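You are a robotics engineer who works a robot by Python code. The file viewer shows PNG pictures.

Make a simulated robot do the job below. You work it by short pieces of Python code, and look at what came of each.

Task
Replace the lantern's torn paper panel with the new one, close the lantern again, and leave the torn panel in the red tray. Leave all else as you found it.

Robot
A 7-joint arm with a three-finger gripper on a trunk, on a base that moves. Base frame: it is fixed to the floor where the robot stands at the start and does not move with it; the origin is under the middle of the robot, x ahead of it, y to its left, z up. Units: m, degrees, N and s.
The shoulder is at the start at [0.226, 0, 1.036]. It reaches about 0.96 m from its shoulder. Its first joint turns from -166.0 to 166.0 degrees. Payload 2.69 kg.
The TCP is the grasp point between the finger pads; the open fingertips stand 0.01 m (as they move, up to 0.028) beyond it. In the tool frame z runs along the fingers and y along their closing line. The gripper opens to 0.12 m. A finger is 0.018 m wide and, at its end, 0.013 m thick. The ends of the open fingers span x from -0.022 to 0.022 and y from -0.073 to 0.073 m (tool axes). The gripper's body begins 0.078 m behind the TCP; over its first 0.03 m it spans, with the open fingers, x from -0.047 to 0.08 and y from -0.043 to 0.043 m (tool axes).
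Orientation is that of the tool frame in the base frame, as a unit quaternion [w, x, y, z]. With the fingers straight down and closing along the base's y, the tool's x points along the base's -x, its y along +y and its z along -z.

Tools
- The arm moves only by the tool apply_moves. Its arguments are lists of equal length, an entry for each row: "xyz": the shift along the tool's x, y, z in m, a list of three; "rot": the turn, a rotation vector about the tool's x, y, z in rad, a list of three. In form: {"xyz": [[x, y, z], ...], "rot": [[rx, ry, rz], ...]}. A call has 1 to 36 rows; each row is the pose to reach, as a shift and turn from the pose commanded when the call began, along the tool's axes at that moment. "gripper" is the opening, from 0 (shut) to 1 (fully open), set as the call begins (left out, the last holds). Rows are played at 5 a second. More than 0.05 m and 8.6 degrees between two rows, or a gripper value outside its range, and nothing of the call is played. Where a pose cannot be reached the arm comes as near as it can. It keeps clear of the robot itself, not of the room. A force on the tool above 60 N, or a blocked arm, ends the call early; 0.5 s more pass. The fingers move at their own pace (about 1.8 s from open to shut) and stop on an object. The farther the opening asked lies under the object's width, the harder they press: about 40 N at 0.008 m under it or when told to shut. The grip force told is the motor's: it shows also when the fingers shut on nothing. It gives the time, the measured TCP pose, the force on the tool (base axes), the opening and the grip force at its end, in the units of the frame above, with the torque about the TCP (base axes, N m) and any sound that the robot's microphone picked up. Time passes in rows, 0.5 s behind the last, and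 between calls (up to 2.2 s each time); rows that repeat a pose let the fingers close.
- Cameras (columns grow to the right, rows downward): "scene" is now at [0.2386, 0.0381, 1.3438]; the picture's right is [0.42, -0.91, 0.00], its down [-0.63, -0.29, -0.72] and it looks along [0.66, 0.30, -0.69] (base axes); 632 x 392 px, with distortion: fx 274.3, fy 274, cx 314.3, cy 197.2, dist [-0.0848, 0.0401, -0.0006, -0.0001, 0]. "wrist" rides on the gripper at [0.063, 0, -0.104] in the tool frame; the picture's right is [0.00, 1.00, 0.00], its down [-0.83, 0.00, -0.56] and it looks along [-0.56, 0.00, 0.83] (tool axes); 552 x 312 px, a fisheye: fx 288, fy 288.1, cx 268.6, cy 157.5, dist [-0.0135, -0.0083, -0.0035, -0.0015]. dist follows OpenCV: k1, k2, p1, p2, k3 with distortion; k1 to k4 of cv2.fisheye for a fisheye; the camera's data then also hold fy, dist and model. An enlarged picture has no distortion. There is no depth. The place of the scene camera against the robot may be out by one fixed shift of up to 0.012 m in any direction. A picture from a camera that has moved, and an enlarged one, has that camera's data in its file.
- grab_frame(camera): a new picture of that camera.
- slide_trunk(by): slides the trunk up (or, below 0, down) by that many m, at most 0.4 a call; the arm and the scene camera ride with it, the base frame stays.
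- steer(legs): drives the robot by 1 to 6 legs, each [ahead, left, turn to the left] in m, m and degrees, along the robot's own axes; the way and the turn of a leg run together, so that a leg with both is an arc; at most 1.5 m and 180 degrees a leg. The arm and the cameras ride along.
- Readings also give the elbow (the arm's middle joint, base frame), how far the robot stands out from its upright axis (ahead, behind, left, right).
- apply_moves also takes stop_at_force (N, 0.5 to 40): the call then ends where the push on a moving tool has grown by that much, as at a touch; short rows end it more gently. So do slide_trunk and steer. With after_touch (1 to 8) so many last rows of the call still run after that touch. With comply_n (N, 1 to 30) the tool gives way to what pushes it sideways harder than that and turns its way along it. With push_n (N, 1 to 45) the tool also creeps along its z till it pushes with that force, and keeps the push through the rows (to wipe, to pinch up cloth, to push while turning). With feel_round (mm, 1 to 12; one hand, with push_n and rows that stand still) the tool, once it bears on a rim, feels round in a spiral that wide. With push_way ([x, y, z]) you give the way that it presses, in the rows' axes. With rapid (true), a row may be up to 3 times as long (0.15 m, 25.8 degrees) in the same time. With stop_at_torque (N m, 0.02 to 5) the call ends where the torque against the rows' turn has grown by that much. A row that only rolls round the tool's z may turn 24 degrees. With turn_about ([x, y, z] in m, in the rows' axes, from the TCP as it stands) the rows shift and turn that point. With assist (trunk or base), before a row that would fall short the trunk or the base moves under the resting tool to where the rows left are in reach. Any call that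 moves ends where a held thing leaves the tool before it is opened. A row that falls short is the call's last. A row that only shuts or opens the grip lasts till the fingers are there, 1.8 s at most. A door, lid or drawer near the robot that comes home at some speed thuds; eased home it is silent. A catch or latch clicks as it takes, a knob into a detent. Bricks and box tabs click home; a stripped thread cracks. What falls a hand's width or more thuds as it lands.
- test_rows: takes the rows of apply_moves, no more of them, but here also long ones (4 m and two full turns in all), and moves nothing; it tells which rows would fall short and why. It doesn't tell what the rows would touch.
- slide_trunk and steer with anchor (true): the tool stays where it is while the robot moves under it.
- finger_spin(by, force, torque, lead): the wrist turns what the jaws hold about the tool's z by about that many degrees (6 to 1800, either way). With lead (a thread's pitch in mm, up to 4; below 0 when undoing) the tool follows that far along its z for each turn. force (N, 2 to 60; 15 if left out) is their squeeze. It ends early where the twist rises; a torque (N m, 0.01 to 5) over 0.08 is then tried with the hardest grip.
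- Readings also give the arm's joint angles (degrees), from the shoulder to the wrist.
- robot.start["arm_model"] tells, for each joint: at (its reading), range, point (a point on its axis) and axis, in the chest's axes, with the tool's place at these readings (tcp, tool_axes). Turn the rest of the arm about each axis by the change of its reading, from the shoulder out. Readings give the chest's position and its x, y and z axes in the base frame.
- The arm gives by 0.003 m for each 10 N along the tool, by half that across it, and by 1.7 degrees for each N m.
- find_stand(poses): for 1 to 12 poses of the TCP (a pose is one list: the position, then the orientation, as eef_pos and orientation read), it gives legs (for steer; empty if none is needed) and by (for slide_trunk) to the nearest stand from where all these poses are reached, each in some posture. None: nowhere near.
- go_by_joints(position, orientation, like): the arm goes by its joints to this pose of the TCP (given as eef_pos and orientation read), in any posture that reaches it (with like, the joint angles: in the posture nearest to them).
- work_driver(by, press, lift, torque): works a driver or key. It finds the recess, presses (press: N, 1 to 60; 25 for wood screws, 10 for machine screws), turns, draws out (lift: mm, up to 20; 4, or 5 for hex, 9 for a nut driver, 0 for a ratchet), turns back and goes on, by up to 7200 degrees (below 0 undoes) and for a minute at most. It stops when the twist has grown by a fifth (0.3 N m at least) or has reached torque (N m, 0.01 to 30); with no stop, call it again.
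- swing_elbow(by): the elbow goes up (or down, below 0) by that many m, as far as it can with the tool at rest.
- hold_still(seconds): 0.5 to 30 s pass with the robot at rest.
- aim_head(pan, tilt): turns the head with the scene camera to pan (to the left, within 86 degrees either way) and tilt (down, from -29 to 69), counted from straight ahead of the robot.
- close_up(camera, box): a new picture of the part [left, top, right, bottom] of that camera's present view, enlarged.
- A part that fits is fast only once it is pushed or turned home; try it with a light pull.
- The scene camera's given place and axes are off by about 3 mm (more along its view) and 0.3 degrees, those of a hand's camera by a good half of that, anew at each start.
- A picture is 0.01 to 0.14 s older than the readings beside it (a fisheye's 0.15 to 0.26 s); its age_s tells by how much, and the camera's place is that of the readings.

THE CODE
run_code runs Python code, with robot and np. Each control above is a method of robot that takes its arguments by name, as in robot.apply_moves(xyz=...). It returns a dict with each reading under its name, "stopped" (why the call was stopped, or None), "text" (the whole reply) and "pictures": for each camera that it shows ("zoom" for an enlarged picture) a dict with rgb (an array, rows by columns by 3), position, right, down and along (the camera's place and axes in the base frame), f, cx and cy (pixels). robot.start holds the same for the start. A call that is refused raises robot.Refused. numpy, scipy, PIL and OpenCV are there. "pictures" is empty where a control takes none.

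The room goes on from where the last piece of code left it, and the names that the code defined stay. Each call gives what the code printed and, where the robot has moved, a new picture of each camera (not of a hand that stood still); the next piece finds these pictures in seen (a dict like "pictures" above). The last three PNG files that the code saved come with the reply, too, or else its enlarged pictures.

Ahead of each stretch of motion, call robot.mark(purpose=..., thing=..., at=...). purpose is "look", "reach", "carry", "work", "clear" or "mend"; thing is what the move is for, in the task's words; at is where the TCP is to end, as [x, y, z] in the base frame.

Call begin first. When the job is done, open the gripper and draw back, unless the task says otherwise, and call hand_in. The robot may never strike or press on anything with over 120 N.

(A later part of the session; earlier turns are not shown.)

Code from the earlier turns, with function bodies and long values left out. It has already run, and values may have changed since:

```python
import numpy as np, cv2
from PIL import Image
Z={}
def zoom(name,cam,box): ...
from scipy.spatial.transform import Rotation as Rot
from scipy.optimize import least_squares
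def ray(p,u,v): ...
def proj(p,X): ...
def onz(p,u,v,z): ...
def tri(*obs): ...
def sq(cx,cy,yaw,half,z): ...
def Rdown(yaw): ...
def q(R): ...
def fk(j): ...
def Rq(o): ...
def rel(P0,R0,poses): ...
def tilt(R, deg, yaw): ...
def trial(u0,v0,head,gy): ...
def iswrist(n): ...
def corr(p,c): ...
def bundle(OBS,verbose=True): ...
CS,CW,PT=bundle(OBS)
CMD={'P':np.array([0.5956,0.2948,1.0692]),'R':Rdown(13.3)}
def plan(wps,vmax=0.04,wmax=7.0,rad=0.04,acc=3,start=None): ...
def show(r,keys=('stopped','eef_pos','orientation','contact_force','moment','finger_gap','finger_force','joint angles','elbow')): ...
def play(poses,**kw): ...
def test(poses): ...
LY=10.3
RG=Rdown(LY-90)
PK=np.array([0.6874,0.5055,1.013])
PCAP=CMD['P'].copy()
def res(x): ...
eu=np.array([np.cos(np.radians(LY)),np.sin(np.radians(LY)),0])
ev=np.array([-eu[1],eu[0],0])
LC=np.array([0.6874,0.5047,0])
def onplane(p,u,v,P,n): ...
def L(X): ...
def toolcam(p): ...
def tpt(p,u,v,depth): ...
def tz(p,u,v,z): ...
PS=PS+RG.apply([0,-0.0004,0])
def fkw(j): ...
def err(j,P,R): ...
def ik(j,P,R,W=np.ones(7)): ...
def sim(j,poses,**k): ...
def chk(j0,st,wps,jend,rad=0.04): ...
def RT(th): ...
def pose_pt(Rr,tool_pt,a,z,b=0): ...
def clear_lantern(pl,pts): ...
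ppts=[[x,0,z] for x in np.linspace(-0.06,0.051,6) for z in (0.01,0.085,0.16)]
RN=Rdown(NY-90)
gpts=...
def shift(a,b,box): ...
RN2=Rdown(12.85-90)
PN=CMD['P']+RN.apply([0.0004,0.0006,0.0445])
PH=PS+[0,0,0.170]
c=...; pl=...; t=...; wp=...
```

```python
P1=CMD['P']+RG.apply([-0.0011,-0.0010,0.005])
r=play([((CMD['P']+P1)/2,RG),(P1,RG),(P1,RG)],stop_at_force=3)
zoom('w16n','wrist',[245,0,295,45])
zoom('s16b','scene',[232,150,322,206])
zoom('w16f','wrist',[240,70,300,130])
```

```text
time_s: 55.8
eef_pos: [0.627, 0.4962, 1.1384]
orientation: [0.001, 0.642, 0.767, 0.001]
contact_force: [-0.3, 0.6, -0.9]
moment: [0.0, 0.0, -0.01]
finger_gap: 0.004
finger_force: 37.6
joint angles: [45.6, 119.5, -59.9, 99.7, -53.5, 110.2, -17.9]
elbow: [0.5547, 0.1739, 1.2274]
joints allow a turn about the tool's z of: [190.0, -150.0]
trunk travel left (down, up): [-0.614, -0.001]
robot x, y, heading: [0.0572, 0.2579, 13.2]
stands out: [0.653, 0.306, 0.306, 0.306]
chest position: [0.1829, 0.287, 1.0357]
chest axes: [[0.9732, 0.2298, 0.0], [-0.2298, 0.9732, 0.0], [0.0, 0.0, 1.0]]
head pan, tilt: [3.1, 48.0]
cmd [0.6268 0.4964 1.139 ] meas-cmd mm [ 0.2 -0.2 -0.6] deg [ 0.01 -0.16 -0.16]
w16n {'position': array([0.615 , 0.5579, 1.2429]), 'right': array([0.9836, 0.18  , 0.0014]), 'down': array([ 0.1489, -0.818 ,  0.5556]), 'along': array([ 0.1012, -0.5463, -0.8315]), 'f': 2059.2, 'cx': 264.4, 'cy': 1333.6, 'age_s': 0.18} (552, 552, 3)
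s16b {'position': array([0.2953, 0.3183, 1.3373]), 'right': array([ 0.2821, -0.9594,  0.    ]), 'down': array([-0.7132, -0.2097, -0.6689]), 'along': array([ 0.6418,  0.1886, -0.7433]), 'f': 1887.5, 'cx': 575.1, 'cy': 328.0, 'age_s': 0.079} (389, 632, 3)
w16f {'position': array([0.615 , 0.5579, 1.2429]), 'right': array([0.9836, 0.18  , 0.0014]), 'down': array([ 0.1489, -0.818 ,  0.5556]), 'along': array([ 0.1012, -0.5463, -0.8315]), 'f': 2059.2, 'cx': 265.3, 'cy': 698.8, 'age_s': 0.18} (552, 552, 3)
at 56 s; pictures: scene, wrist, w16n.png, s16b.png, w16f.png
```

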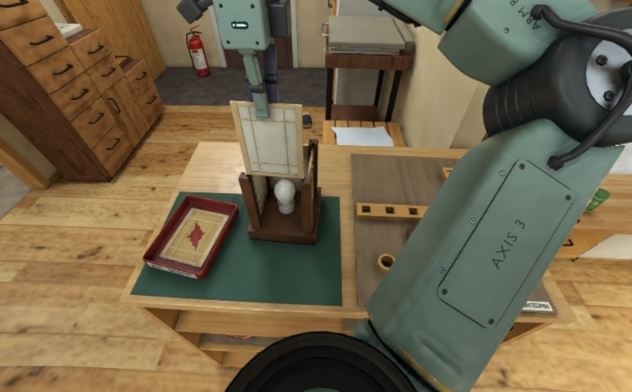

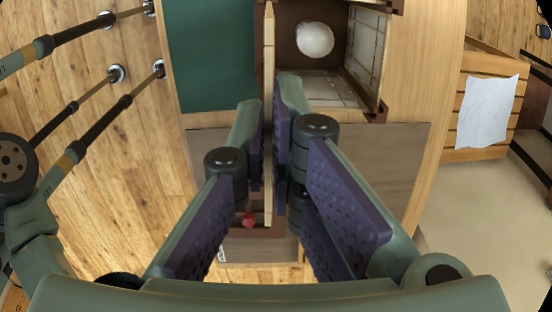

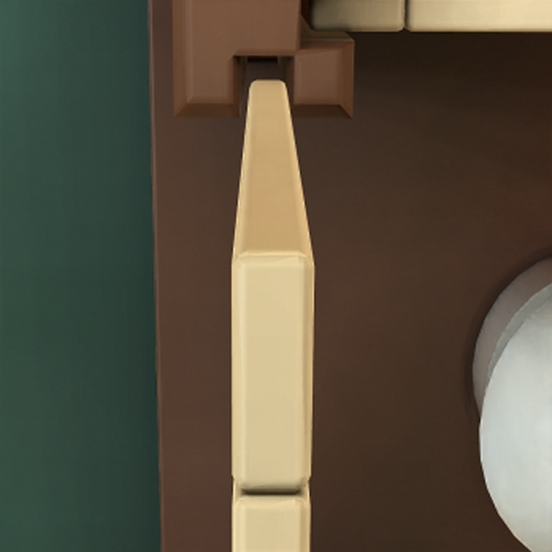

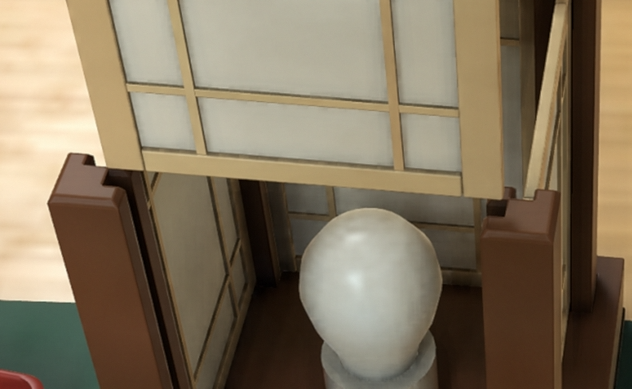

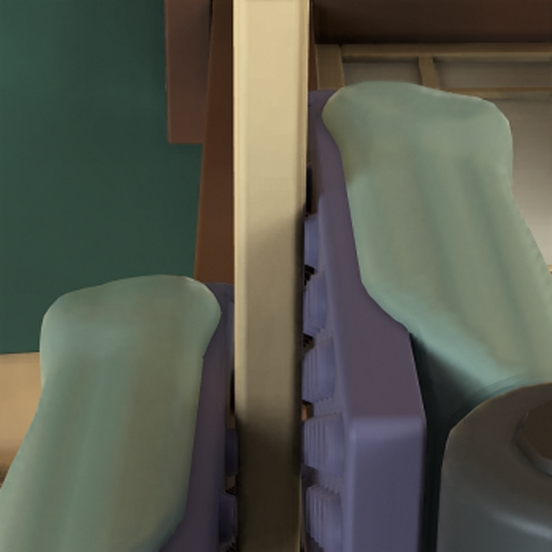

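```python
pL=zoom('s16L','scene',[236,164,266,186]); pR=zoom('s16R','scene',[290,168,320,190])
for nm in('s16L','s16R'):
    im=Image.open(nm+'.png'); im.resize((im.width*2,im.height*2),Image.BICUBIC).save(nm+'x.png')
```

```text
s16L {'position': array([0.2953, 0.3183, 1.3373]), 'right': array([ 0.2821, -0.9594,  0.    ]), 'down': array([-0.7132, -0.2097, -0.6689]), 'along': array([ 0.6418,  0.1886, -0.7433]), 'f': 4127.8, 'cx': 1274.1, 'cy': 531.0, 'age_s': 0.079} (389, 632, 3)
s16R {'position': array([0.2953, 0.3183, 1.3373]), 'right': array([ 0.2821, -0.9594,  0.    ]), 'down': array([-0.7132, -0.2097, -0.6689]), 'along': array([ 0.6418,  0.1886, -0.7433]), 'f': 4127.8, 'cx': 456.3, 'cy': 469.1, 'age_s': 0.079} (389, 632, 3)
at 56 s; pictures: s16R.png, s16Lx.png, s16Rx.png
```

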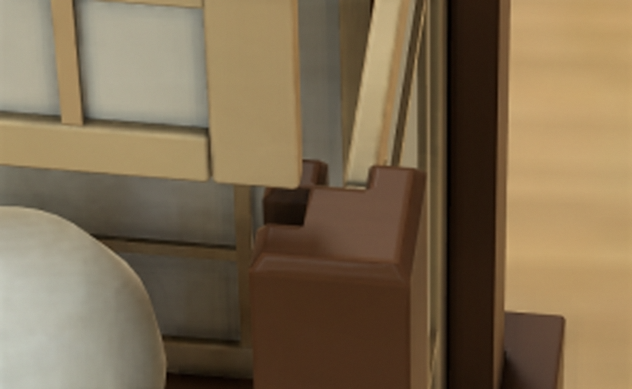

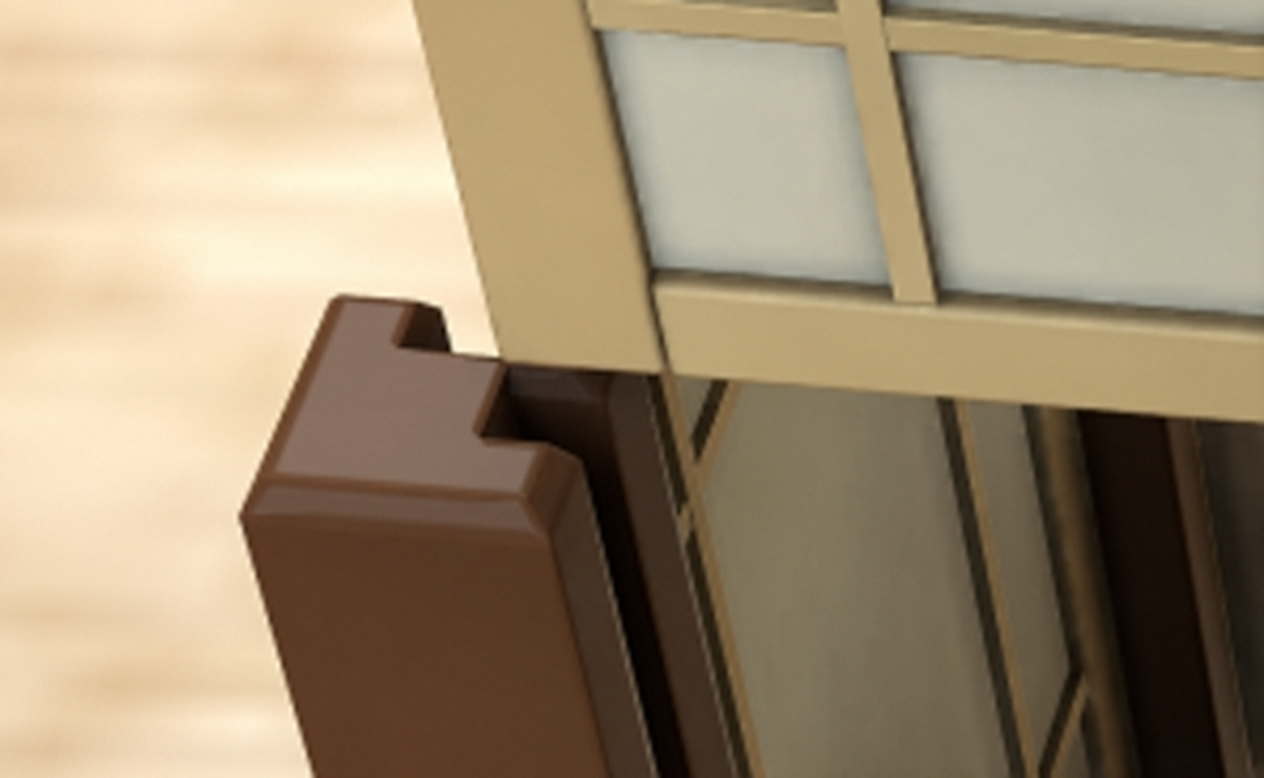

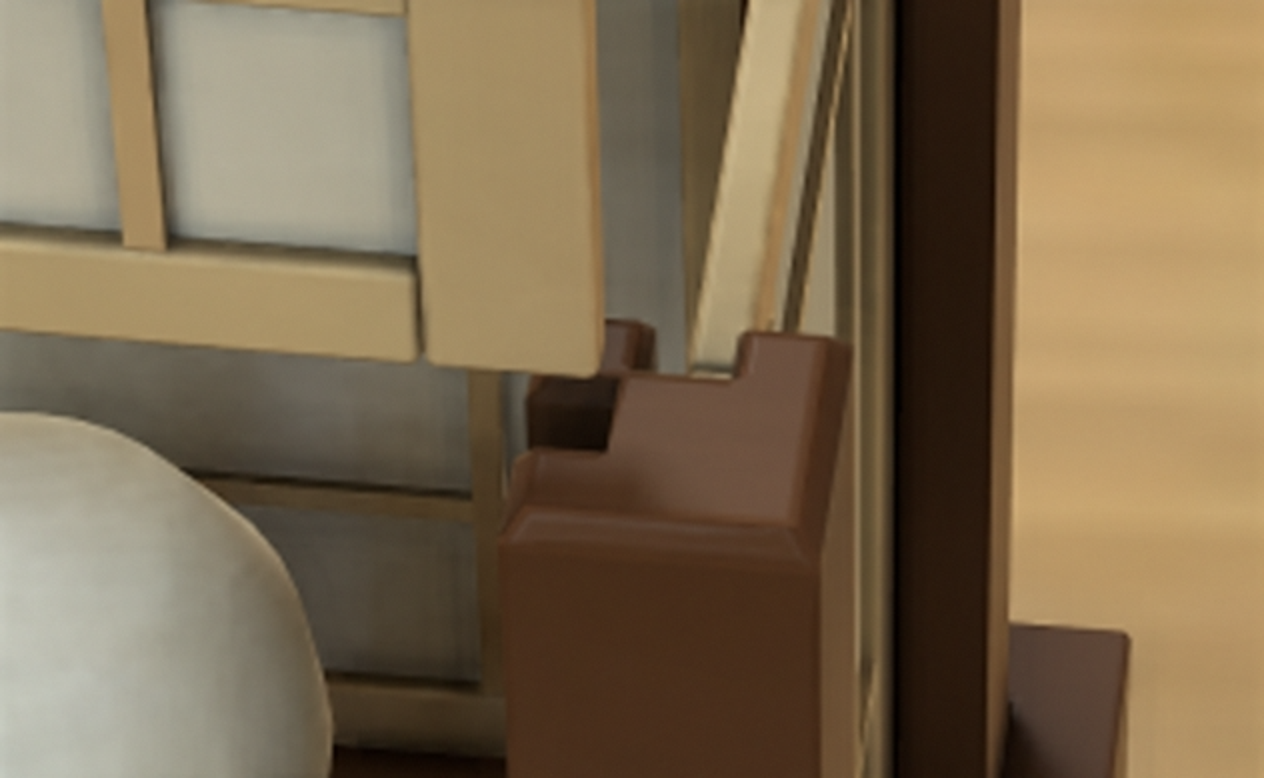

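```python
a=corr(pL,CS);b=corr(pR,CS)
gl=L(onz(a,476/2,436/2,0.976)); gr=L(onz(b,606/2,451/2,0.976)); gl2=L(onz(a,501/2,361/2,0.976)); gr2=L(onz(b,621/2,376/2,0.976)); print(gl,gl2,gr,gr2)
u0=(gl[0]+gl2[0]+gr[0]+gr2[0])/4
for du in(-0.002,-0.0015):
    cl=L(onplane(a,500/2,360/2,LC+(u0+du)*eu,eu)); cr=L(onplane(b,602/2,377/2,LC+(u0+du)*eu,eu)); print(cl,cr,'gaps',gl[1]-cl[1],cr[1]-gr[1])
```

```text
[-0.0628  0.0568  0.976 ] [-0.0559  0.0571  0.976 ] [-0.0628 -0.056   0.976 ] [-0.056 -0.056  0.976]
[-0.0614  0.0546  0.9815] [-0.0614 -0.0556  0.9811] gaps 0.0021766630400794004 0.0003093953570260169
[-0.0609  0.0549  0.981 ] [-0.0609 -0.0556  0.9806] gaps 0.0019455803214752376 0.00038864945115334865
at 56 s; pictures: none, as the robot has not moved
```

```python
Pa=CMD['P']+RG.apply([0.0008,-0.0005,0]); Pb=np.array([0.6269,0.4976,0])
ds=[0.001,0.0025,0.004,0.0055,0.007,0.009,0.012]+list(np.linspace(0.012,0.158,23)[1:])+[0.161,0.163,0.1645,0.166,0.1675,0.169]
pl=[]
for d in ds:
    w=np.clip((d-0.012)/0.146,0,1); P=Pa*(1-w)+Pb*w; P[2]=Pa[2]-d; pl.append((P,RG))
print(len(pl))
robot.mark(purpose='work',thing="new paper panel",at=[Pb[0],Pb[1],0.974])
r=play(pl,stop_at_force=4)
zoom('w17n','wrist',[235,5,305,65])
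zoom('w17f','wrist',[235,200,305,260])
zoom('s17','scene',[230,160,335,248])
```

```text
35
time_s: 64.8
eef_pos: [0.6265, 0.4967, 0.9719]
orientation: [0.001, 0.641, 0.768, 0.0]
contact_force: [-0.2, -0.1, 1.1]
moment: [-0.04, -0.03, -0.02]
finger_gap: 0.004
finger_force: 37.0
joint angles: [48.4, 107.9, -72.7, 118.5, -66.1, 95.9, -12.9]
elbow: [0.5792, 0.1429, 1.1575]
joints allow a turn about the tool's z of: [190.0, -160.0]
trunk travel left (down, up): [-0.613, 0.0]
robot x, y, heading: [0.0572, 0.2579, 13.2]
stands out: [0.651, 0.306, 0.306, 0.306]
chest position: [0.1828, 0.2869, 1.0357]
chest axes: [[0.9732, 0.2298, 0.0001], [-0.2298, 0.9732, 0.0], [-0.0001, 0.0, 1.0]]
head pan, tilt: [3.1, 48.0]
stopped in row 35: the force on the tool changed by as much as was asked; the commanded pose now lies on the row's line, as far along as the tool got
cmd [0.6265 0.4967 0.9719] meas-cmd mm [0. 0. 0.] deg [0. 0. 0.]
w17n {'position': array([0.6158, 0.5588, 1.0765]), 'right': array([0.9836, 0.1805, 0.0021]), 'down': array([ 0.1489, -0.8179,  0.5558]), 'along': array([ 0.1021, -0.5464, -0.8313]), 'f': 2031.2, 'cx': 264.6, 'cy': 1215.5, 'age_s': 0.178} (552, 552, 3)
w17f {'position': array([0.6158, 0.5588, 1.0765]), 'right': array([0.9836, 0.1805, 0.0021]), 'down': array([ 0.1489, -0.8179,  0.5558]), 'along': array([ 0.1021, -0.5464, -0.8313]), 'f': 2059.2, 'cx': 265.3, 'cy': -263.4, 'age_s': 0.178} (552, 552, 3)
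s17 {'position': array([0.2953, 0.3182, 1.3372]), 'right': array([ 0.282 , -0.9594,  0.    ]), 'down': array([-0.7131, -0.2096, -0.669 ]), 'along': array([ 0.6418,  0.1887, -0.7433]), 'f': 1200.2, 'cx': 456.7, 'cy': 164.4, 'age_s': 0.078} (389, 632, 3)
at 65 s; pictures: scene, wrist, w17n.png, w17f.png, s17.png
```

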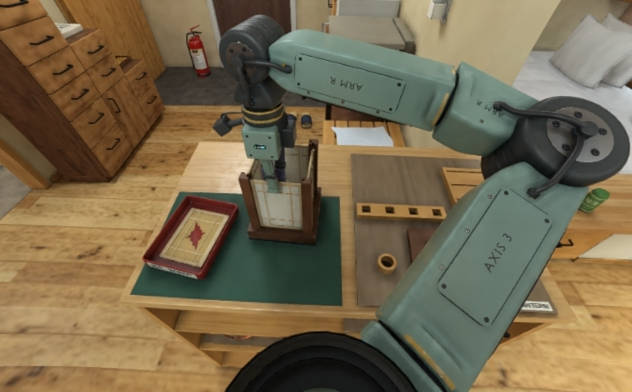

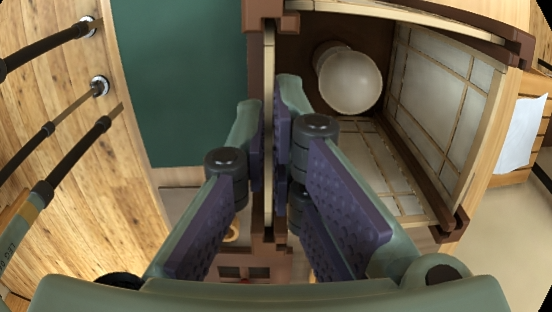

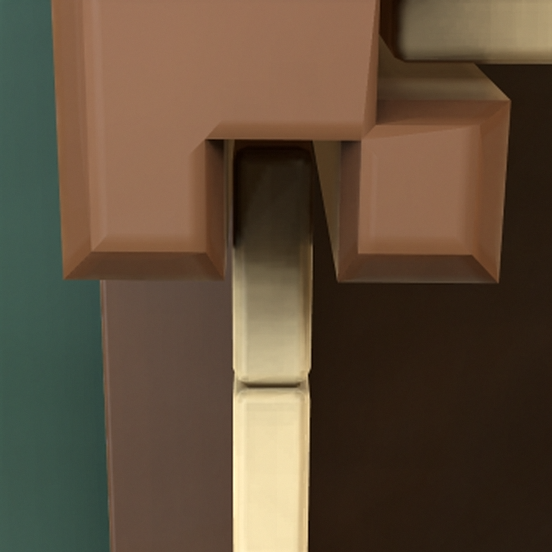

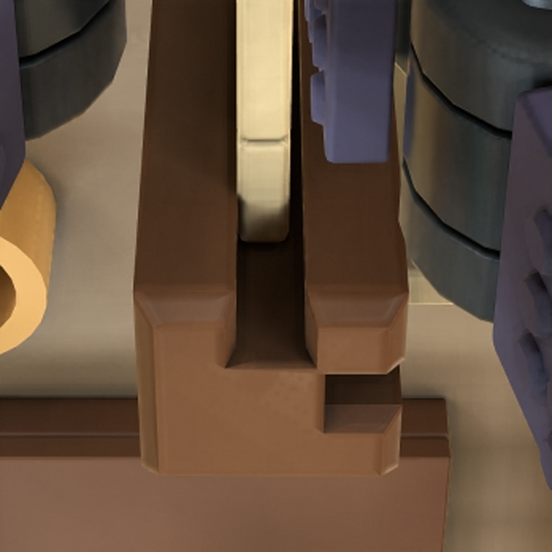

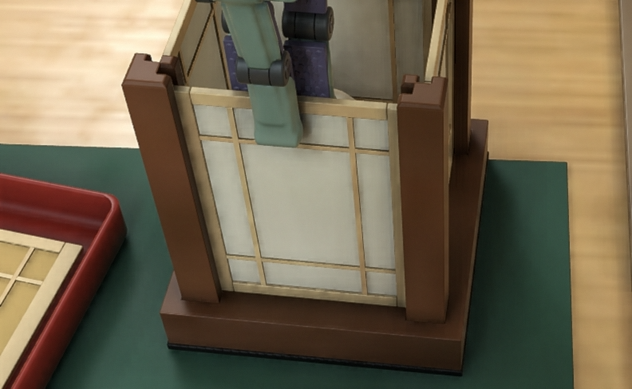

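```python
CMD['P']=np.array([0.6269,0.4976,0.9726]);CMD['R']=RG
robot.mark(purpose='clear',thing="new paper panel",at=[0.6269,0.4976,1.04])
r=play([(CMD['P'],RG)],gripper=0.2)
robot.mark(purpose='reach',thing="lantern's top, by its red knob",at=list(PCAP))
wp=[([0.6269,0.4976,1.055],RG),([0.645,0.30,1.045],RG),([PCAP[0],PCAP[1],0.95],RG),(PCAP+[0,0,0.0005],RG)]
fine=plan(wp,vmax=0.006,wmax=2,rad=[0.035,0.08,0.06])
c=clear_lantern([x for x in fine if abs(x[0][1]-0.4976)>0.004],gpts); print(c)
pl=plan(wp,rad=[0.035,0.08,0.06],vmax=0.036,acc=5); pl+=[pl[-1]]
t=test(pl)
if c>0.01 and 'every row' in t:
    r=play(pl,gripper=0.4)
    zoom('w18','wrist',[100,0,440,230])
    zoom('s18_top','scene',[230,132,330,194])
    zoom('s18_front','scene',[230,165,335,248])
```

```text
time_s: 65.6
eef_pos: [0.6265, 0.4967, 0.9719]
orientation: [0.001, 0.641, 0.768, 0.0]
contact_force: [-0.5, 0.0, -0.7]
mean force: [0.03, 0.19, 0.32]
moment: [0.0, 0.01, 0.0]
finger_gap: 0.024
finger_force: 0.1
joint angles: [48.4, 107.9, -72.7, 118.5, -66.1, 95.9, -12.9]
elbow: [0.5792, 0.1429, 1.1575]
joints allow a turn about the tool's z of: [190.0, -160.0]
trunk travel left (down, up): [-0.613, 0.0]
robot x, y, heading: [0.0572, 0.2579, 13.2]
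stands out: [0.651, 0.306, 0.306, 0.306]
chest position: [0.1829, 0.287, 1.0357]
chest axes: [[0.9732, 0.2298, 0.0], [-0.2298, 0.9732, 0.0], [0.0, 0.0, 1.0]]
head pan, tilt: [3.1, 48.0]
cmd [0.6269 0.4976 0.9726] meas-cmd mm [-0.4 -0.9 -0.7] deg [-0.07 -0.09  0.  ]
0.03565198070195186
22 every row is in reach
time_s: 70.2
eef_pos: [0.6585, 0.1138, 0.835]
orientation: [0.001, 0.641, 0.768, 0.0]
contact_force: [0.4, 0.1, -0.6]
moment: [-0.01, -0.01, -0.01]
finger_gap: 0.0481
finger_force: 0.0
joint angles: [100.5, 95.4, -87.8, 119.1, -84.3, 89.2, -68.2]
elbow: [0.3339, -0.043, 1.0725]
joints allow a turn about the tool's z of: [240.0, -100.0]
trunk travel left (down, up): [-0.613, 0.0]
robot x, y, heading: [0.0572, 0.2579, 13.2]
stands out: [0.594, 0.306, 0.306, 0.423]
chest position: [0.1827, 0.2873, 1.0377]
chest axes: [[0.9732, 0.2298, 0.0], [-0.2298, 0.9732, 0.0], [0.0, 0.0, 1.0]]
head pan, tilt: [3.1, 48.0]
cmd [0.656 0.116 0.836] meas-cmd mm [ 2.5 -2.2 -1. ] deg [-0.07 -0.09  0.  ]
w18 {'position': array([0.6453, 0.1775, 0.9403]), 'right': array([0.9833, 0.182 , 0.0005]), 'down': array([ 0.1511, -0.818 ,  0.5551]), 'along': array([ 0.1014, -0.5458, -0.8317]), 'f': 353.8, 'cx': 272.7, 'cy': 351.5, 'age_s': 0.179} (552, 552, 3)
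s18_top {'position': array([0.2954, 0.3182, 1.3385]), 'right': array([ 0.282 , -0.9594,  0.    ]), 'down': array([-0.7132, -0.2097, -0.6689]), 'along': array([ 0.6417,  0.1887, -0.7434]), 'f': 1701.3, 'cx': 531.4, 'cy': 409.3, 'age_s': 0.078} (389, 632, 3)
s18_front {'position': array([0.2954, 0.3182, 1.3385]), 'right': array([ 0.282 , -0.9594,  0.    ]), 'down': array([-0.7132, -0.2097, -0.6689]), 'along': array([ 0.6417,  0.1887, -0.7434]), 'f': 1273.0, 'cx': 465.4, 'cy': 150.7, 'age_s': 0.078} (389, 632, 3)
at 70 s; pictures: scene, wrist, w18.png, s18_top.png, s18_front.png
```

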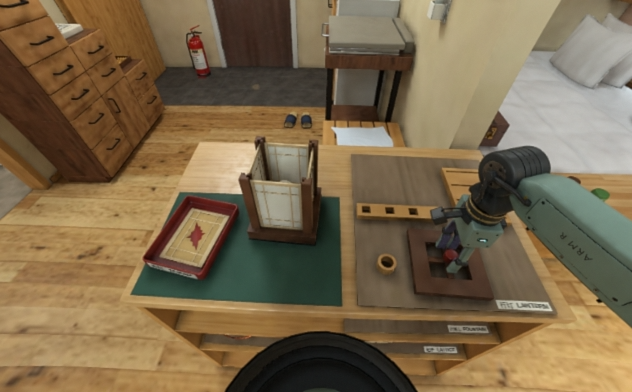

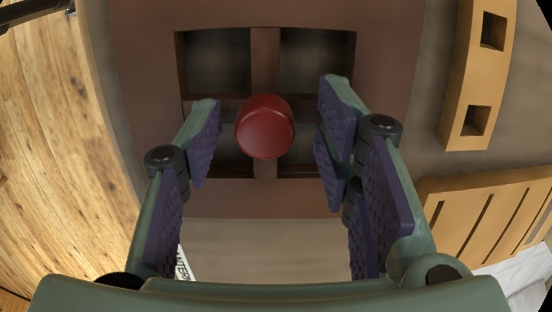

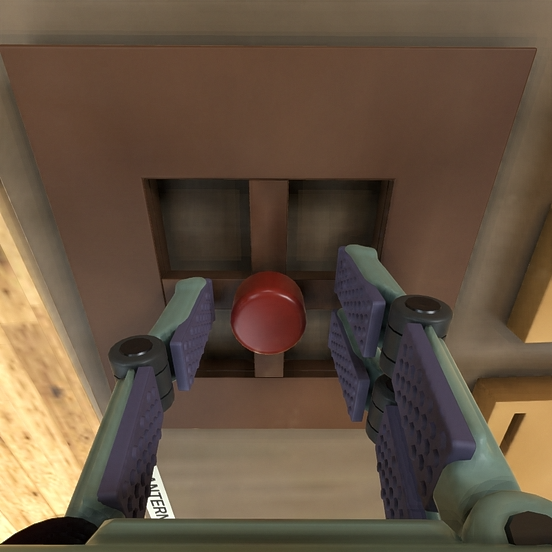

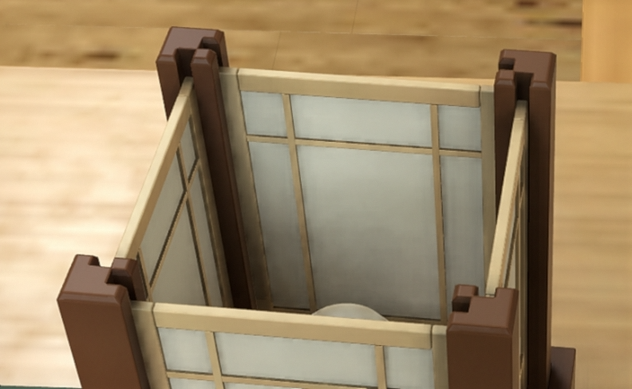

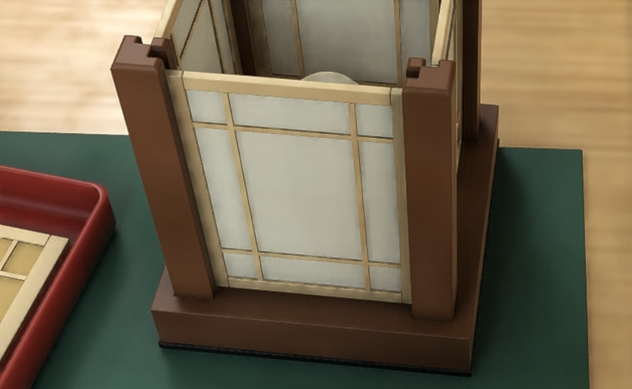

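```python
def cappose(p,obs,hi=None):
    g=toolcam(p)
    def f(x):
        R=Rot.from_euler('z',x[3]); r=[]; h=x[4] if hi is None else hi
        for (a,b,outer),uv in obs:
            hh=0.08 if outer else h
            r+=list(proj(g,x[:3]+R.apply([a*hh,b*hh,0]))[0]-uv)
        return r+[(x[4]-0.044)*1]
    s=least_squares(f,[0,0,0.03,0,0.044]); return s.x,np.round(s.fun,1)
o3=[((1,-1,1),(4,49)),((1,1,1),(548,53)),((1,-1,0),(147,183)),((1,1,0),(402,185))]
o18=[((1,1,1),(536,48)),((1,-1,0),(142,178)),((1,1,0),(394,179)),((-1,-1,1),(121,428))]
print(cappose(Z['w3_cap'],o3))
for z in (0.031,0.032,0.033):
    print(z,[tz(Z['w3_cap'],*uv,z) for uv in((147,183),(402,185),(548,53),(270,434))])
    print(z,[tz(Z['w18'],*uv,z) for uv in((142,178),(394,179),(536,48),(270,428.5))])
```

```text
(array([-0.0015,  0.0006,  0.0314,  0.0059,  0.0445]), array([-0.7,  0.2, -0.1,  0.4,  0.8, -0.2,  0.2, -0.5,  0. ]))
0.031 [array([ 0.0432, -0.0438,  0.031 ]), array([0.0426, 0.0451, 0.031 ]), array([0.0781, 0.0808, 0.031 ]), array([-0.0814, -0.0015,  0.031 ])]
0.031 [array([ 0.0448, -0.0452,  0.031 ]), array([0.0445, 0.042 , 0.031 ]), array([0.0792, 0.0768, 0.031 ]), array([-0.0771, -0.0015,  0.031 ])]
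0.032 [array([ 0.0431, -0.0441,  0.032 ]), array([0.0425, 0.0455, 0.032 ]), array([0.0782, 0.0814, 0.032 ]), array([-0.0824, -0.0015,  0.032 ])]
0.032 [array([ 0.0447, -0.0455,  0.032 ]), array([0.0444, 0.0423, 0.032 ]), array([0.0793, 0.0774, 0.032 ]), array([-0.0782, -0.0015,  0.032 ])]
0.033 [array([ 0.043 , -0.0444,  0.033 ]), array([0.0423, 0.0458, 0.033 ]), array([0.0783, 0.082 , 0.033 ]), array([-0.0835, -0.0015,  0.033 ])]
0.033 [array([ 0.0446, -0.0458,  0.033 ]), array([0.0442, 0.0426, 0.033 ]), array([0.0794, 0.0779, 0.033 ]), array([-0.0792, -0.0015,  0.033 ])]
at 70 s; pictures: none, as the robot has not moved
```

```python
PG=CMD['P']+RG.apply([0.0014,-0.002,0.0008])
r=play([(PG,RG)]*4,gripper=0.15)
zoom('w19','wrist',[100,0,440,230])
```

```text
time_s: 71.1
eef_pos: [0.6541, 0.1149, 0.8351]
orientation: [0.002, 0.641, 0.768, 0.0]
contact_force: [-0.1, 0.6, 0.6]
mean force: [0.05, -0.05, 0.39]
moment: [-0.01, 0.09, 0.08]
finger_gap: 0.0277
finger_force: 28.7
joint angles: [100.9, 95.3, -87.9, 119.8, -84.5, 89.1, -68.0]
elbow: [0.3286, -0.0458, 1.0711]
joints allow a turn about the tool's z of: [240.0, -100.0]
trunk travel left (down, up): [-0.613, 0.0]
robot x, y, heading: [0.0572, 0.2579, 13.2]
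stands out: [0.591, 0.306, 0.306, 0.422]
chest position: [0.1827, 0.2873, 1.0377]
chest axes: [[0.9732, 0.2298, 0.0], [-0.2298, 0.9732, 0.0], [0.0, 0.0, 1.0]]
head pan, tilt: [3.1, 48.0]
cmd [0.6538 0.117  0.8352] meas-cmd mm [ 0.3 -2.1 -0.1] deg [-0.15 -0.18  0.  ]
w19 {'position': array([0.6421, 0.1785, 0.94  ]), 'right': array([0.9831, 0.1829, 0.0013]), 'down': array([ 0.1512, -0.8172,  0.5561]), 'along': array([ 0.1028, -0.5466, -0.8312]), 'f': 353.8, 'cx': 272.7, 'cy': 351.5, 'age_s': 0.177} (552, 552, 3)
at 71 s; pictures: scene, wrist, w19.png
```

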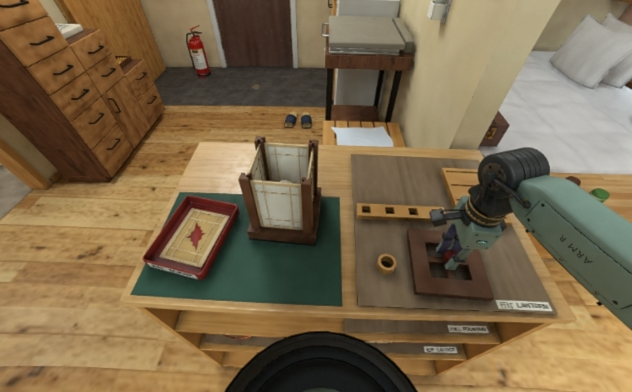

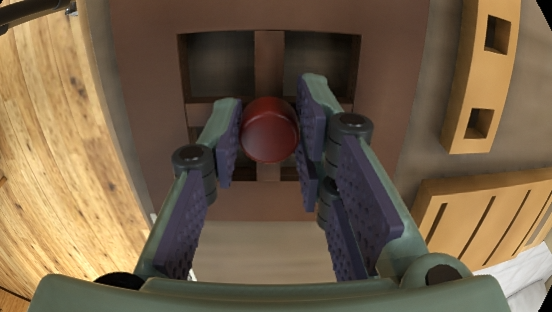

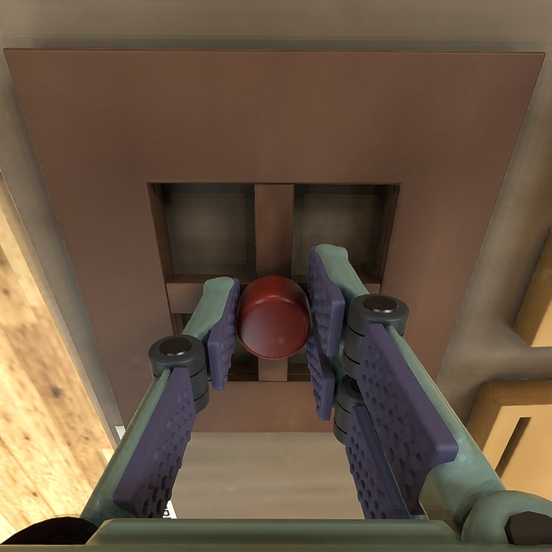

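```python
cpts=[[x,y,0.05] for x in np.linspace(-0.082,0.08,9) for y in np.linspace(-0.08,0.08,9)]
PK2=PK+[0,0,0.021]
wp=[([PG[0],PG[1],0.95],RG),([0.675,0.29,1.062],RG),(PK+[0,0,0.045],RG),(PK2,RG)]
rad=[0.06,0.06,0.018]
c=clear_lantern(plan(wp,vmax=0.006,wmax=2,rad=rad)[:-6],cpts); print(c)
pl=plan(wp,rad=rad,vmax=0.03,acc=5); pl+=[pl[-1]]*2
t=test(pl)
if c>0.008 and 'every row' in t:
    robot.mark(purpose='carry',thing="lantern's top",at=list(PK))
    r=play(pl)
    zoom('w20','wrist',[100,0,440,230])
    zoom('s20_gap','scene',[228,145,328,207])
    zoom('s20_top','scene',[226,122,330,186])
```

```text
0.029870076104212218
26 every row is in reach
time_s: 76.4
eef_pos: [0.6881, 0.5046, 1.0334]
orientation: [0.001, 0.641, 0.768, 0.0]
contact_force: [0.8, 0.4, -2.0]
mean force: [-0.45, -0.38, -2.2]
moment: [0.0, 0.0, 0.01]
finger_gap: 0.0277
finger_force: 33.7
joint angles: [45.3, 115.9, -74.8, 102.1, -61.4, 98.0, -24.6]
elbow: [0.571, 0.1707, 1.2008]
joints allow a turn about the tool's z of: [200.0, -150.0]
trunk travel left (down, up): [-0.613, 0.0]
robot x, y, heading: [0.0572, 0.2579, 13.2]
stands out: [0.716, 0.306, 0.306, 0.306]
chest position: [0.1832, 0.2869, 1.0365]
chest axes: [[0.9732, 0.2298, -0.0001], [-0.2298, 0.9732, 0.0], [0.0001, 0.0001, 1.0]]
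head pan, tilt: [3.1, 48.0]
cmd [0.6874 0.5055 1.034 ] meas-cmd mm [ 0.7 -0.9 -0.6] deg [-0.07 -0.09  0.  ]
w20 {'position': array([0.6763, 0.5672, 1.138 ]), 'right': array([0.9835, 0.1811, 0.0032]), 'down': array([ 0.1487, -0.8176,  0.5564]), 'along': array([ 0.1034, -0.5467, -0.8309]), 'f': 353.8, 'cx': 272.7, 'cy': 351.5, 'age_s': 0.197} (552, 552, 3)
s20_gap {'position': array([0.2955, 0.3183, 1.337 ]), 'right': array([ 0.2821, -0.9594,  0.    ]), 'down': array([-0.7133, -0.2097, -0.6688]), 'along': array([ 0.6417,  0.1886, -0.7434]), 'f': 1703.6, 'cx': 544.0, 'cy': 327.6, 'age_s': 0.097} (389, 632, 3)
s20_top {'position': array([0.2955, 0.3183, 1.337 ]), 'right': array([ 0.2821, -0.9594,  0.    ]), 'down': array([-0.7133, -0.2097, -0.6688]), 'along': array([ 0.6417,  0.1886, -0.7434]), 'f': 1641.4, 'cx': 536.5, 'cy': 456.3, 'age_s': 0.097} (389, 632, 3)
at 76 s; pictures: scene, wrist, w20.png, s20_gap.png, s20_top.png
```

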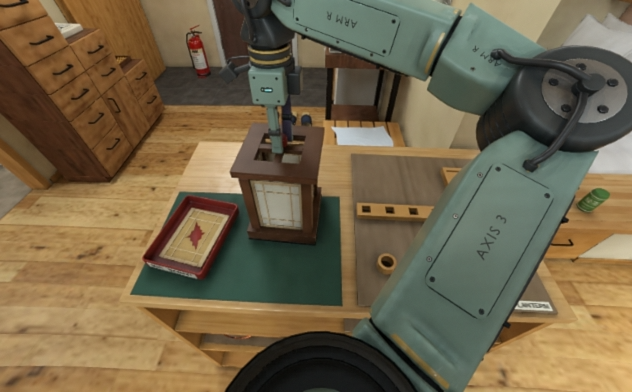

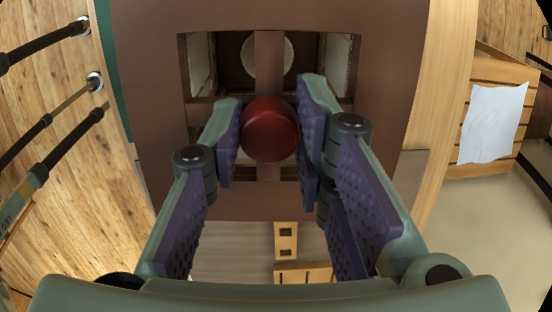

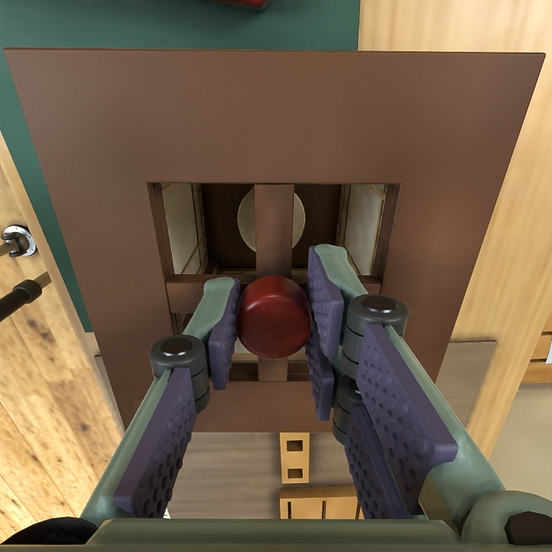

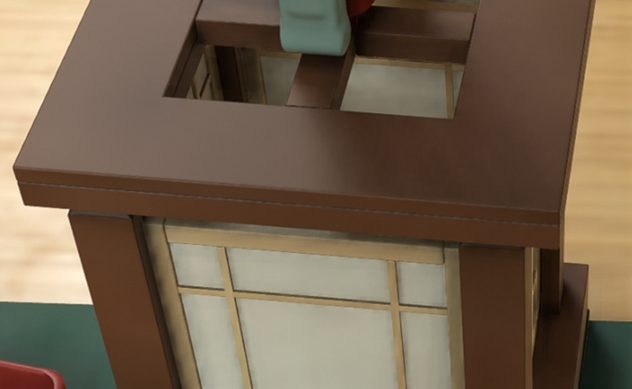

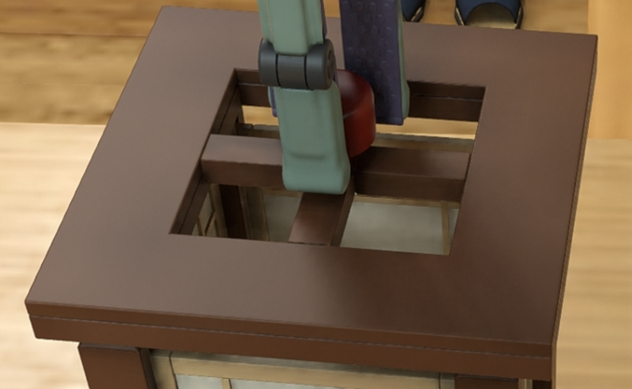

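```python
def fitcap(p,outer,inner,z=None):
    g=corr(p,CS)
    def f(x):
        r=[]; C=sq(x[0],x[1],x[3],0.08,x[2]); I=sq(x[0],x[1],x[3],0.0445,x[2])
        for k,uv in outer.items(): r+=list(proj(g,C[k])[0]-uv)
        for k,uv in inner.items(): r+=list(proj(g,I[k])[0]-uv)
        if z is not None: r.append((x[2]-z)/0.0001)
        return r
    s=least_squares(f,[0.687,0.505,0.99,0.18]); print(L(s.x[:3]),np.degrees(s.x[3]),np.round(s.fun,1)); return s.x
o1=dict(FL=(33,313),FR=(546,352),BR=(591,43),BL=(164,14)); i1=dict(FL=(173,244),FR=(447,264),BR=(481,95),BL=(235,78))
o2=dict(FL=(25,302),FR=(552,344),BR=(597,35),BL=(162,6)); i2=dict(FL=(169,234),FR=(450,255),BR=(486,86),BL=(234,68))
x1=fitcap(Z['top1'],o1,i1); x2=fitcap(Z['s20_top'],o2,i2)
for dz in(0.0185,0.0195,0.0205): fitcap(Z['s20_top'],o2,i2,x1[2]+dz)
# where the lantern's front-right post appears, then and now
for nm,uv in (('front1',(502,325)),): print(L(onz(corr(Z[nm],CS),*uv,0.817)))
zoom('s20_front','scene',[232,182,336,248]); print(shift(Z['front1'],Z['s20_front'],(470,290,530,385)),shift(Z['front1'],Z['s20_front'],(85,260,150,350)),Z['front1']['position'],Z['s20_front']['position'])
zoom('w20in','wrist',[170,20,370,120])
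```

```text
[0.0013 0.0006 0.9815] 10.488534127746295 [-0.5 -0.3  0.   0.5 -1.2 -0.9  0.   0.5  0.5  0.2 -0.4  0.5  0.9 -0.5
  0.7 -0.1]
[ 0.0018 -0.0013  1.0004] 10.27640491656381 [-0.6  0.3 -0.4 -0.5 -0.  -0.9 -0.1 -0.2  0.6  0.3 -0.3  0.2  0.4 -0.1
  0.6  0.9]
[ 0.0023 -0.0012  1.    ] 10.277249600689423 [-0.1  0.2 -0.7 -0.6 -0.4 -0.7  0.1  0.1  0.8  0.2 -0.5  0.2  0.2  0.
  0.8  1.1  0.2]
[ 0.0012 -0.0015  1.001 ] 10.275414239167537 [-1.1  0.4 -0.1 -0.3  0.3 -1.2 -0.4 -0.5  0.4  0.3 -0.2  0.3  0.6 -0.3
  0.5  0.7 -0.2]
[ 0.0001 -0.0018  1.0019] 10.273553896774455 [-2.   0.6  0.6  0.1  1.  -1.6 -0.8 -1.  -0.1  0.3  0.2  0.4  1.  -0.7
  0.3  0.3 -0.6]
[-0.0814 -0.0804  0.817 ]
s20_front {'position': array([0.2955, 0.3183, 1.337 ]), 'right': array([ 0.2821, -0.9594,  0.    ]), 'down': array([-0.7133, -0.2097, -0.6688]), 'along': array([ 0.6417,  0.1886, -0.7434]), 'f': 1599.7, 'cx': 494.8, 'cy': 89.4, 'age_s': 0.097} (389, 632, 3)
(array([-0.08, -0.18], dtype=float32), 0.991) (array([-0.2 , -0.12], dtype=float32), 0.992) [0.2953 0.3183 1.3371] [0.2955 0.3183 1.337 ]
w20in {'position': array([0.6763, 0.5672, 1.138 ]), 'right': array([0.9835, 0.1811, 0.0032]), 'down': array([ 0.1487, -0.8176,  0.5564]), 'along': array([ 0.1034, -0.5467, -0.8309]), 'f': 694.8, 'cx': 271.5, 'cy': 511.2, 'age_s': 0.197} (552, 552, 3)
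at 76 s; pictures: s20_front.png, w20in.png
```

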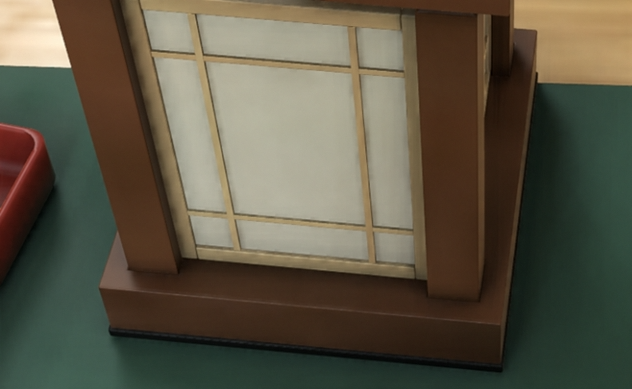

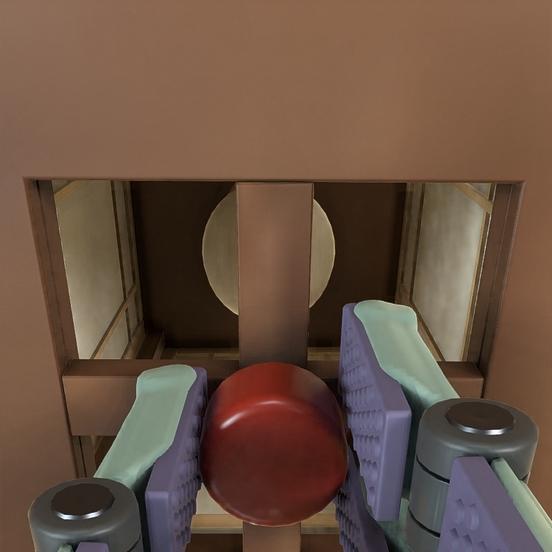

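```python
RG2=Rdown(LY+0.15-90)
Pa=CMD['P']+0.0017*ev-0.0007*eu
ds=[0.001,0.003,0.005,0.007,0.0085,0.010,0.012,0.014,0.016,0.0175,0.019,0.0205,0.022,0.0235]
pl=[(Pa-[0,0,d],RG2) for d in ds]
robot.mark(purpose='work',thing="lantern's top",at=[Pa[0],Pa[1],1.0145])
r=play(pl,stop_at_force=6)
zoom('s21_top','scene',[226,128,330,192])
zoom('s21_front','scene',[232,182,336,248])
zoom('w21','wrist',[100,0,440,230])
```

```text
time_s: 79.9
eef_pos: [0.6848, 0.5065, 1.0139]
orientation: [0.001, 0.641, 0.768, 0.0]
contact_force: [-0.2, -0.3, 0.4]
moment: [0.0, 0.02, 0.02]
finger_gap: 0.0277
finger_force: 33.8
joint angles: [45.4, 114.7, -76.1, 104.2, -62.6, 96.2, -23.6]
elbow: [0.5735, 0.1678, 1.1945]
joints allow a turn about the tool's z of: [200.0, -150.0]
trunk travel left (down, up): [-0.613, 0.0]
robot x, y, heading: [0.0572, 0.2579, 13.2]
stands out: [0.714, 0.306, 0.306, 0.306]
chest position: [0.1831, 0.2869, 1.0365]
chest axes: [[0.9732, 0.2298, 0.0], [-0.2298, 0.9732, 0.0], [0.0, 0.0, 1.0]]
head pan, tilt: [3.1, 48.0]
stopped in row 14: the force on the tool changed by as much as was asked; the commanded pose now lies on the row's line, as far along as the tool got
cmd [0.6848 0.5065 1.0139] meas-cmd mm [0. 0. 0.] deg [0. 0. 0.]
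s21_top {'position': array([0.2953, 0.3182, 1.337 ]), 'right': array([ 0.282 , -0.9594,  0.    ]), 'down': array([-0.7132, -0.2097, -0.6689]), 'along': array([ 0.6417,  0.1887, -0.7433]), 'f': 1643.6, 'cx': 536.5, 'cy': 420.4, 'age_s': 0.078} (389, 632, 3)
s21_front {'position': array([0.2953, 0.3182, 1.337 ]), 'right': array([ 0.282 , -0.9594,  0.    ]), 'down': array([-0.7132, -0.2097, -0.6689]), 'along': array([ 0.6417,  0.1887, -0.7433]), 'f': 1599.7, 'cx': 494.8, 'cy': 89.4, 'age_s': 0.078} (389, 632, 3)
w21 {'position': array([0.6744, 0.569 , 1.1175]), 'right': array([0.9834, 0.1814, 0.0026]), 'down': array([ 0.1493, -0.8168,  0.5573]), 'along': array([ 0.1032, -0.5476, -0.8303]), 'f': 353.8, 'cx': 272.7, 'cy': 351.5, 'age_s': 0.179} (552, 552, 3)
at 80 s; pictures: scene, wrist, s21_top.png, s21_front.png, w21.png
```

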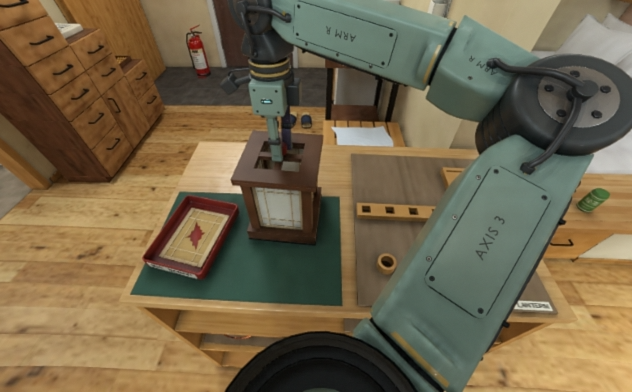

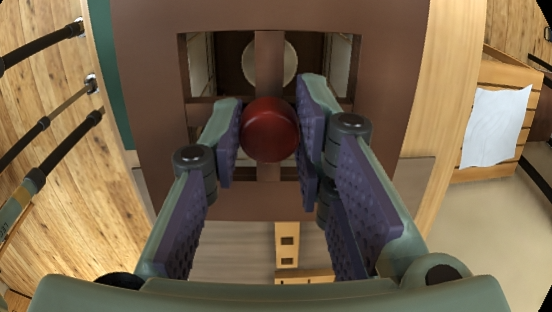

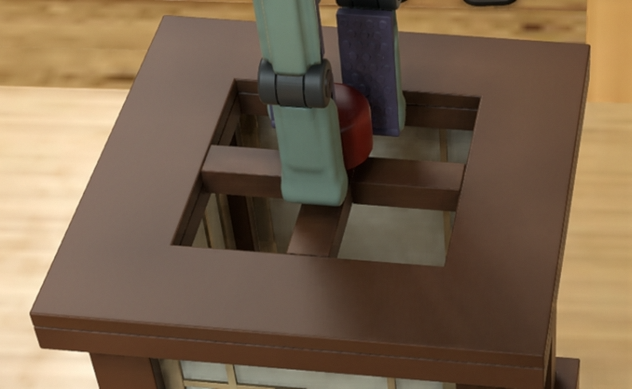

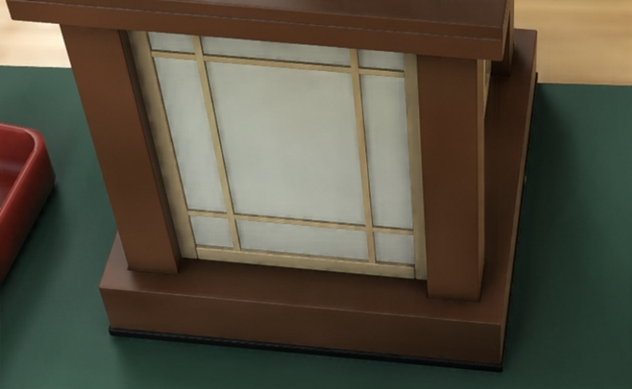

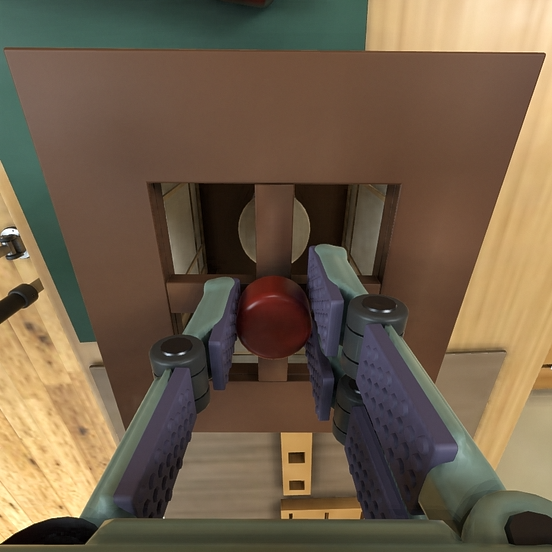

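```python
CMD['P']=np.array([Pa[0],Pa[1],1.0145]);CMD['R']=RG2
END=np.array([0.62,0.33,1.10])
robot.mark(purpose='clear',thing="lantern's top",at=list(END))
r=play([(CMD['P'],RG2)],gripper=0.4)
pl=plan([(CMD['P']+[0,0,0.075],RG2),(END,RG2)],rad=0.035,vmax=0.035,acc=3)
t=test(pl)
if 'every row' in t: r=play(pl,gripper=1.0)
zoom('s22_top','scene',[226,128,330,192])
zoom('s22_front','scene',[232,182,336,248])
zoom('s22_tray','scene',[120,190,270,285])
```

```text
time_s: 80.7
eef_pos: [0.6848, 0.5065, 1.0139]
orientation: [0.001, 0.641, 0.768, 0.0]
contact_force: [-0.1, -0.1, 0.6]
mean force: [0.01, -0.02, -0.31]
moment: [-0.01, 0.0, -0.01]
finger_gap: 0.0487
finger_force: 0.0
joint angles: [45.4, 114.7, -76.1, 104.2, -62.6, 96.2, -23.6]
elbow: [0.5735, 0.1678, 1.1945]
joints allow a turn about the tool's z of: [200.0, -150.0]
trunk travel left (down, up): [-0.613, 0.0]
robot x, y, heading: [0.0572, 0.2579, 13.2]
stands out: [0.714, 0.306, 0.306, 0.306]
chest position: [0.1831, 0.2869, 1.0365]
chest axes: [[0.9732, 0.2298, 0.0], [-0.2298, 0.9732, 0.0], [0.0, 0.0, 1.0]]
head pan, tilt: [3.1, 48.0]
cmd [0.6864 0.507  1.0145] meas-cmd mm [-1.6 -0.5 -0.6] deg [-0.07 -0.09 -0.15]
11 every row is in reach
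time_s: 83.3
eef_pos: [0.6206, 0.33, 1.1]
orientation: [0.0, 0.639, 0.769, 0.002]
contact_force: [0.3, -0.4, 1.0]
moment: [0.03, 0.01, 0.02]
finger_gap: 0.1195
finger_force: 0.0
joint angles: [74.3, 111.6, -53.8, 113.8, -53.4, 110.6, -33.7]
elbow: [0.4659, 0.0392, 1.1886]
joints allow a turn about the tool's z of: [10.0, -140.0]
trunk travel left (down, up): [-0.613, 0.0]
robot x, y, heading: [0.0571, 0.2579, 13.2]
stands out: [0.643, 0.306, 0.306, 0.378]
chest position: [0.1832, 0.2869, 1.037]
chest axes: [[0.9732, 0.2298, -0.0002], [-0.2298, 0.9732, 0.0], [0.0002, 0.0, 1.0]]
head pan, tilt: [3.1, 48.0]
cmd [0.62 0.33 1.1 ] meas-cmd mm [0.6 0.  0. ] deg [ 0.18 -0.15  0.1 ]
s22_top {'position': array([0.2955, 0.3183, 1.3375]), 'right': array([ 0.2821, -0.9594,  0.    ]), 'down': array([-0.7133, -0.2097, -0.6688]), 'along': array([ 0.6416,  0.1886, -0.7435]), 'f': 1643.6, 'cx': 536.5, 'cy': 420.4, 'age_s': 0.097} (389, 632, 3)
s22_front {'position': array([0.2955, 0.3183, 1.3375]), 'right': array([ 0.2821, -0.9594,  0.    ]), 'down': array([-0.7133, -0.2097, -0.6688]), 'along': array([ 0.6416,  0.1886, -0.7435]), 'f': 1599.7, 'cx': 494.8, 'cy': 89.4, 'age_s': 0.097} (389, 632, 3)
s22_tray {'position': array([0.2955, 0.3183, 1.3375]), 'right': array([ 0.2821, -0.9594,  0.    ]), 'down': array([-0.7133, -0.2097, -0.6688]), 'along': array([ 0.6416,  0.1886, -0.7435]), 'f': 1079.7, 'cx': 801.0, 'cy': 28.9, 'age_s': 0.097} (389, 632, 3)
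at 83 s; pictures: scene, wrist, s22_top.png, s22_front.png, s22_tray.png
```

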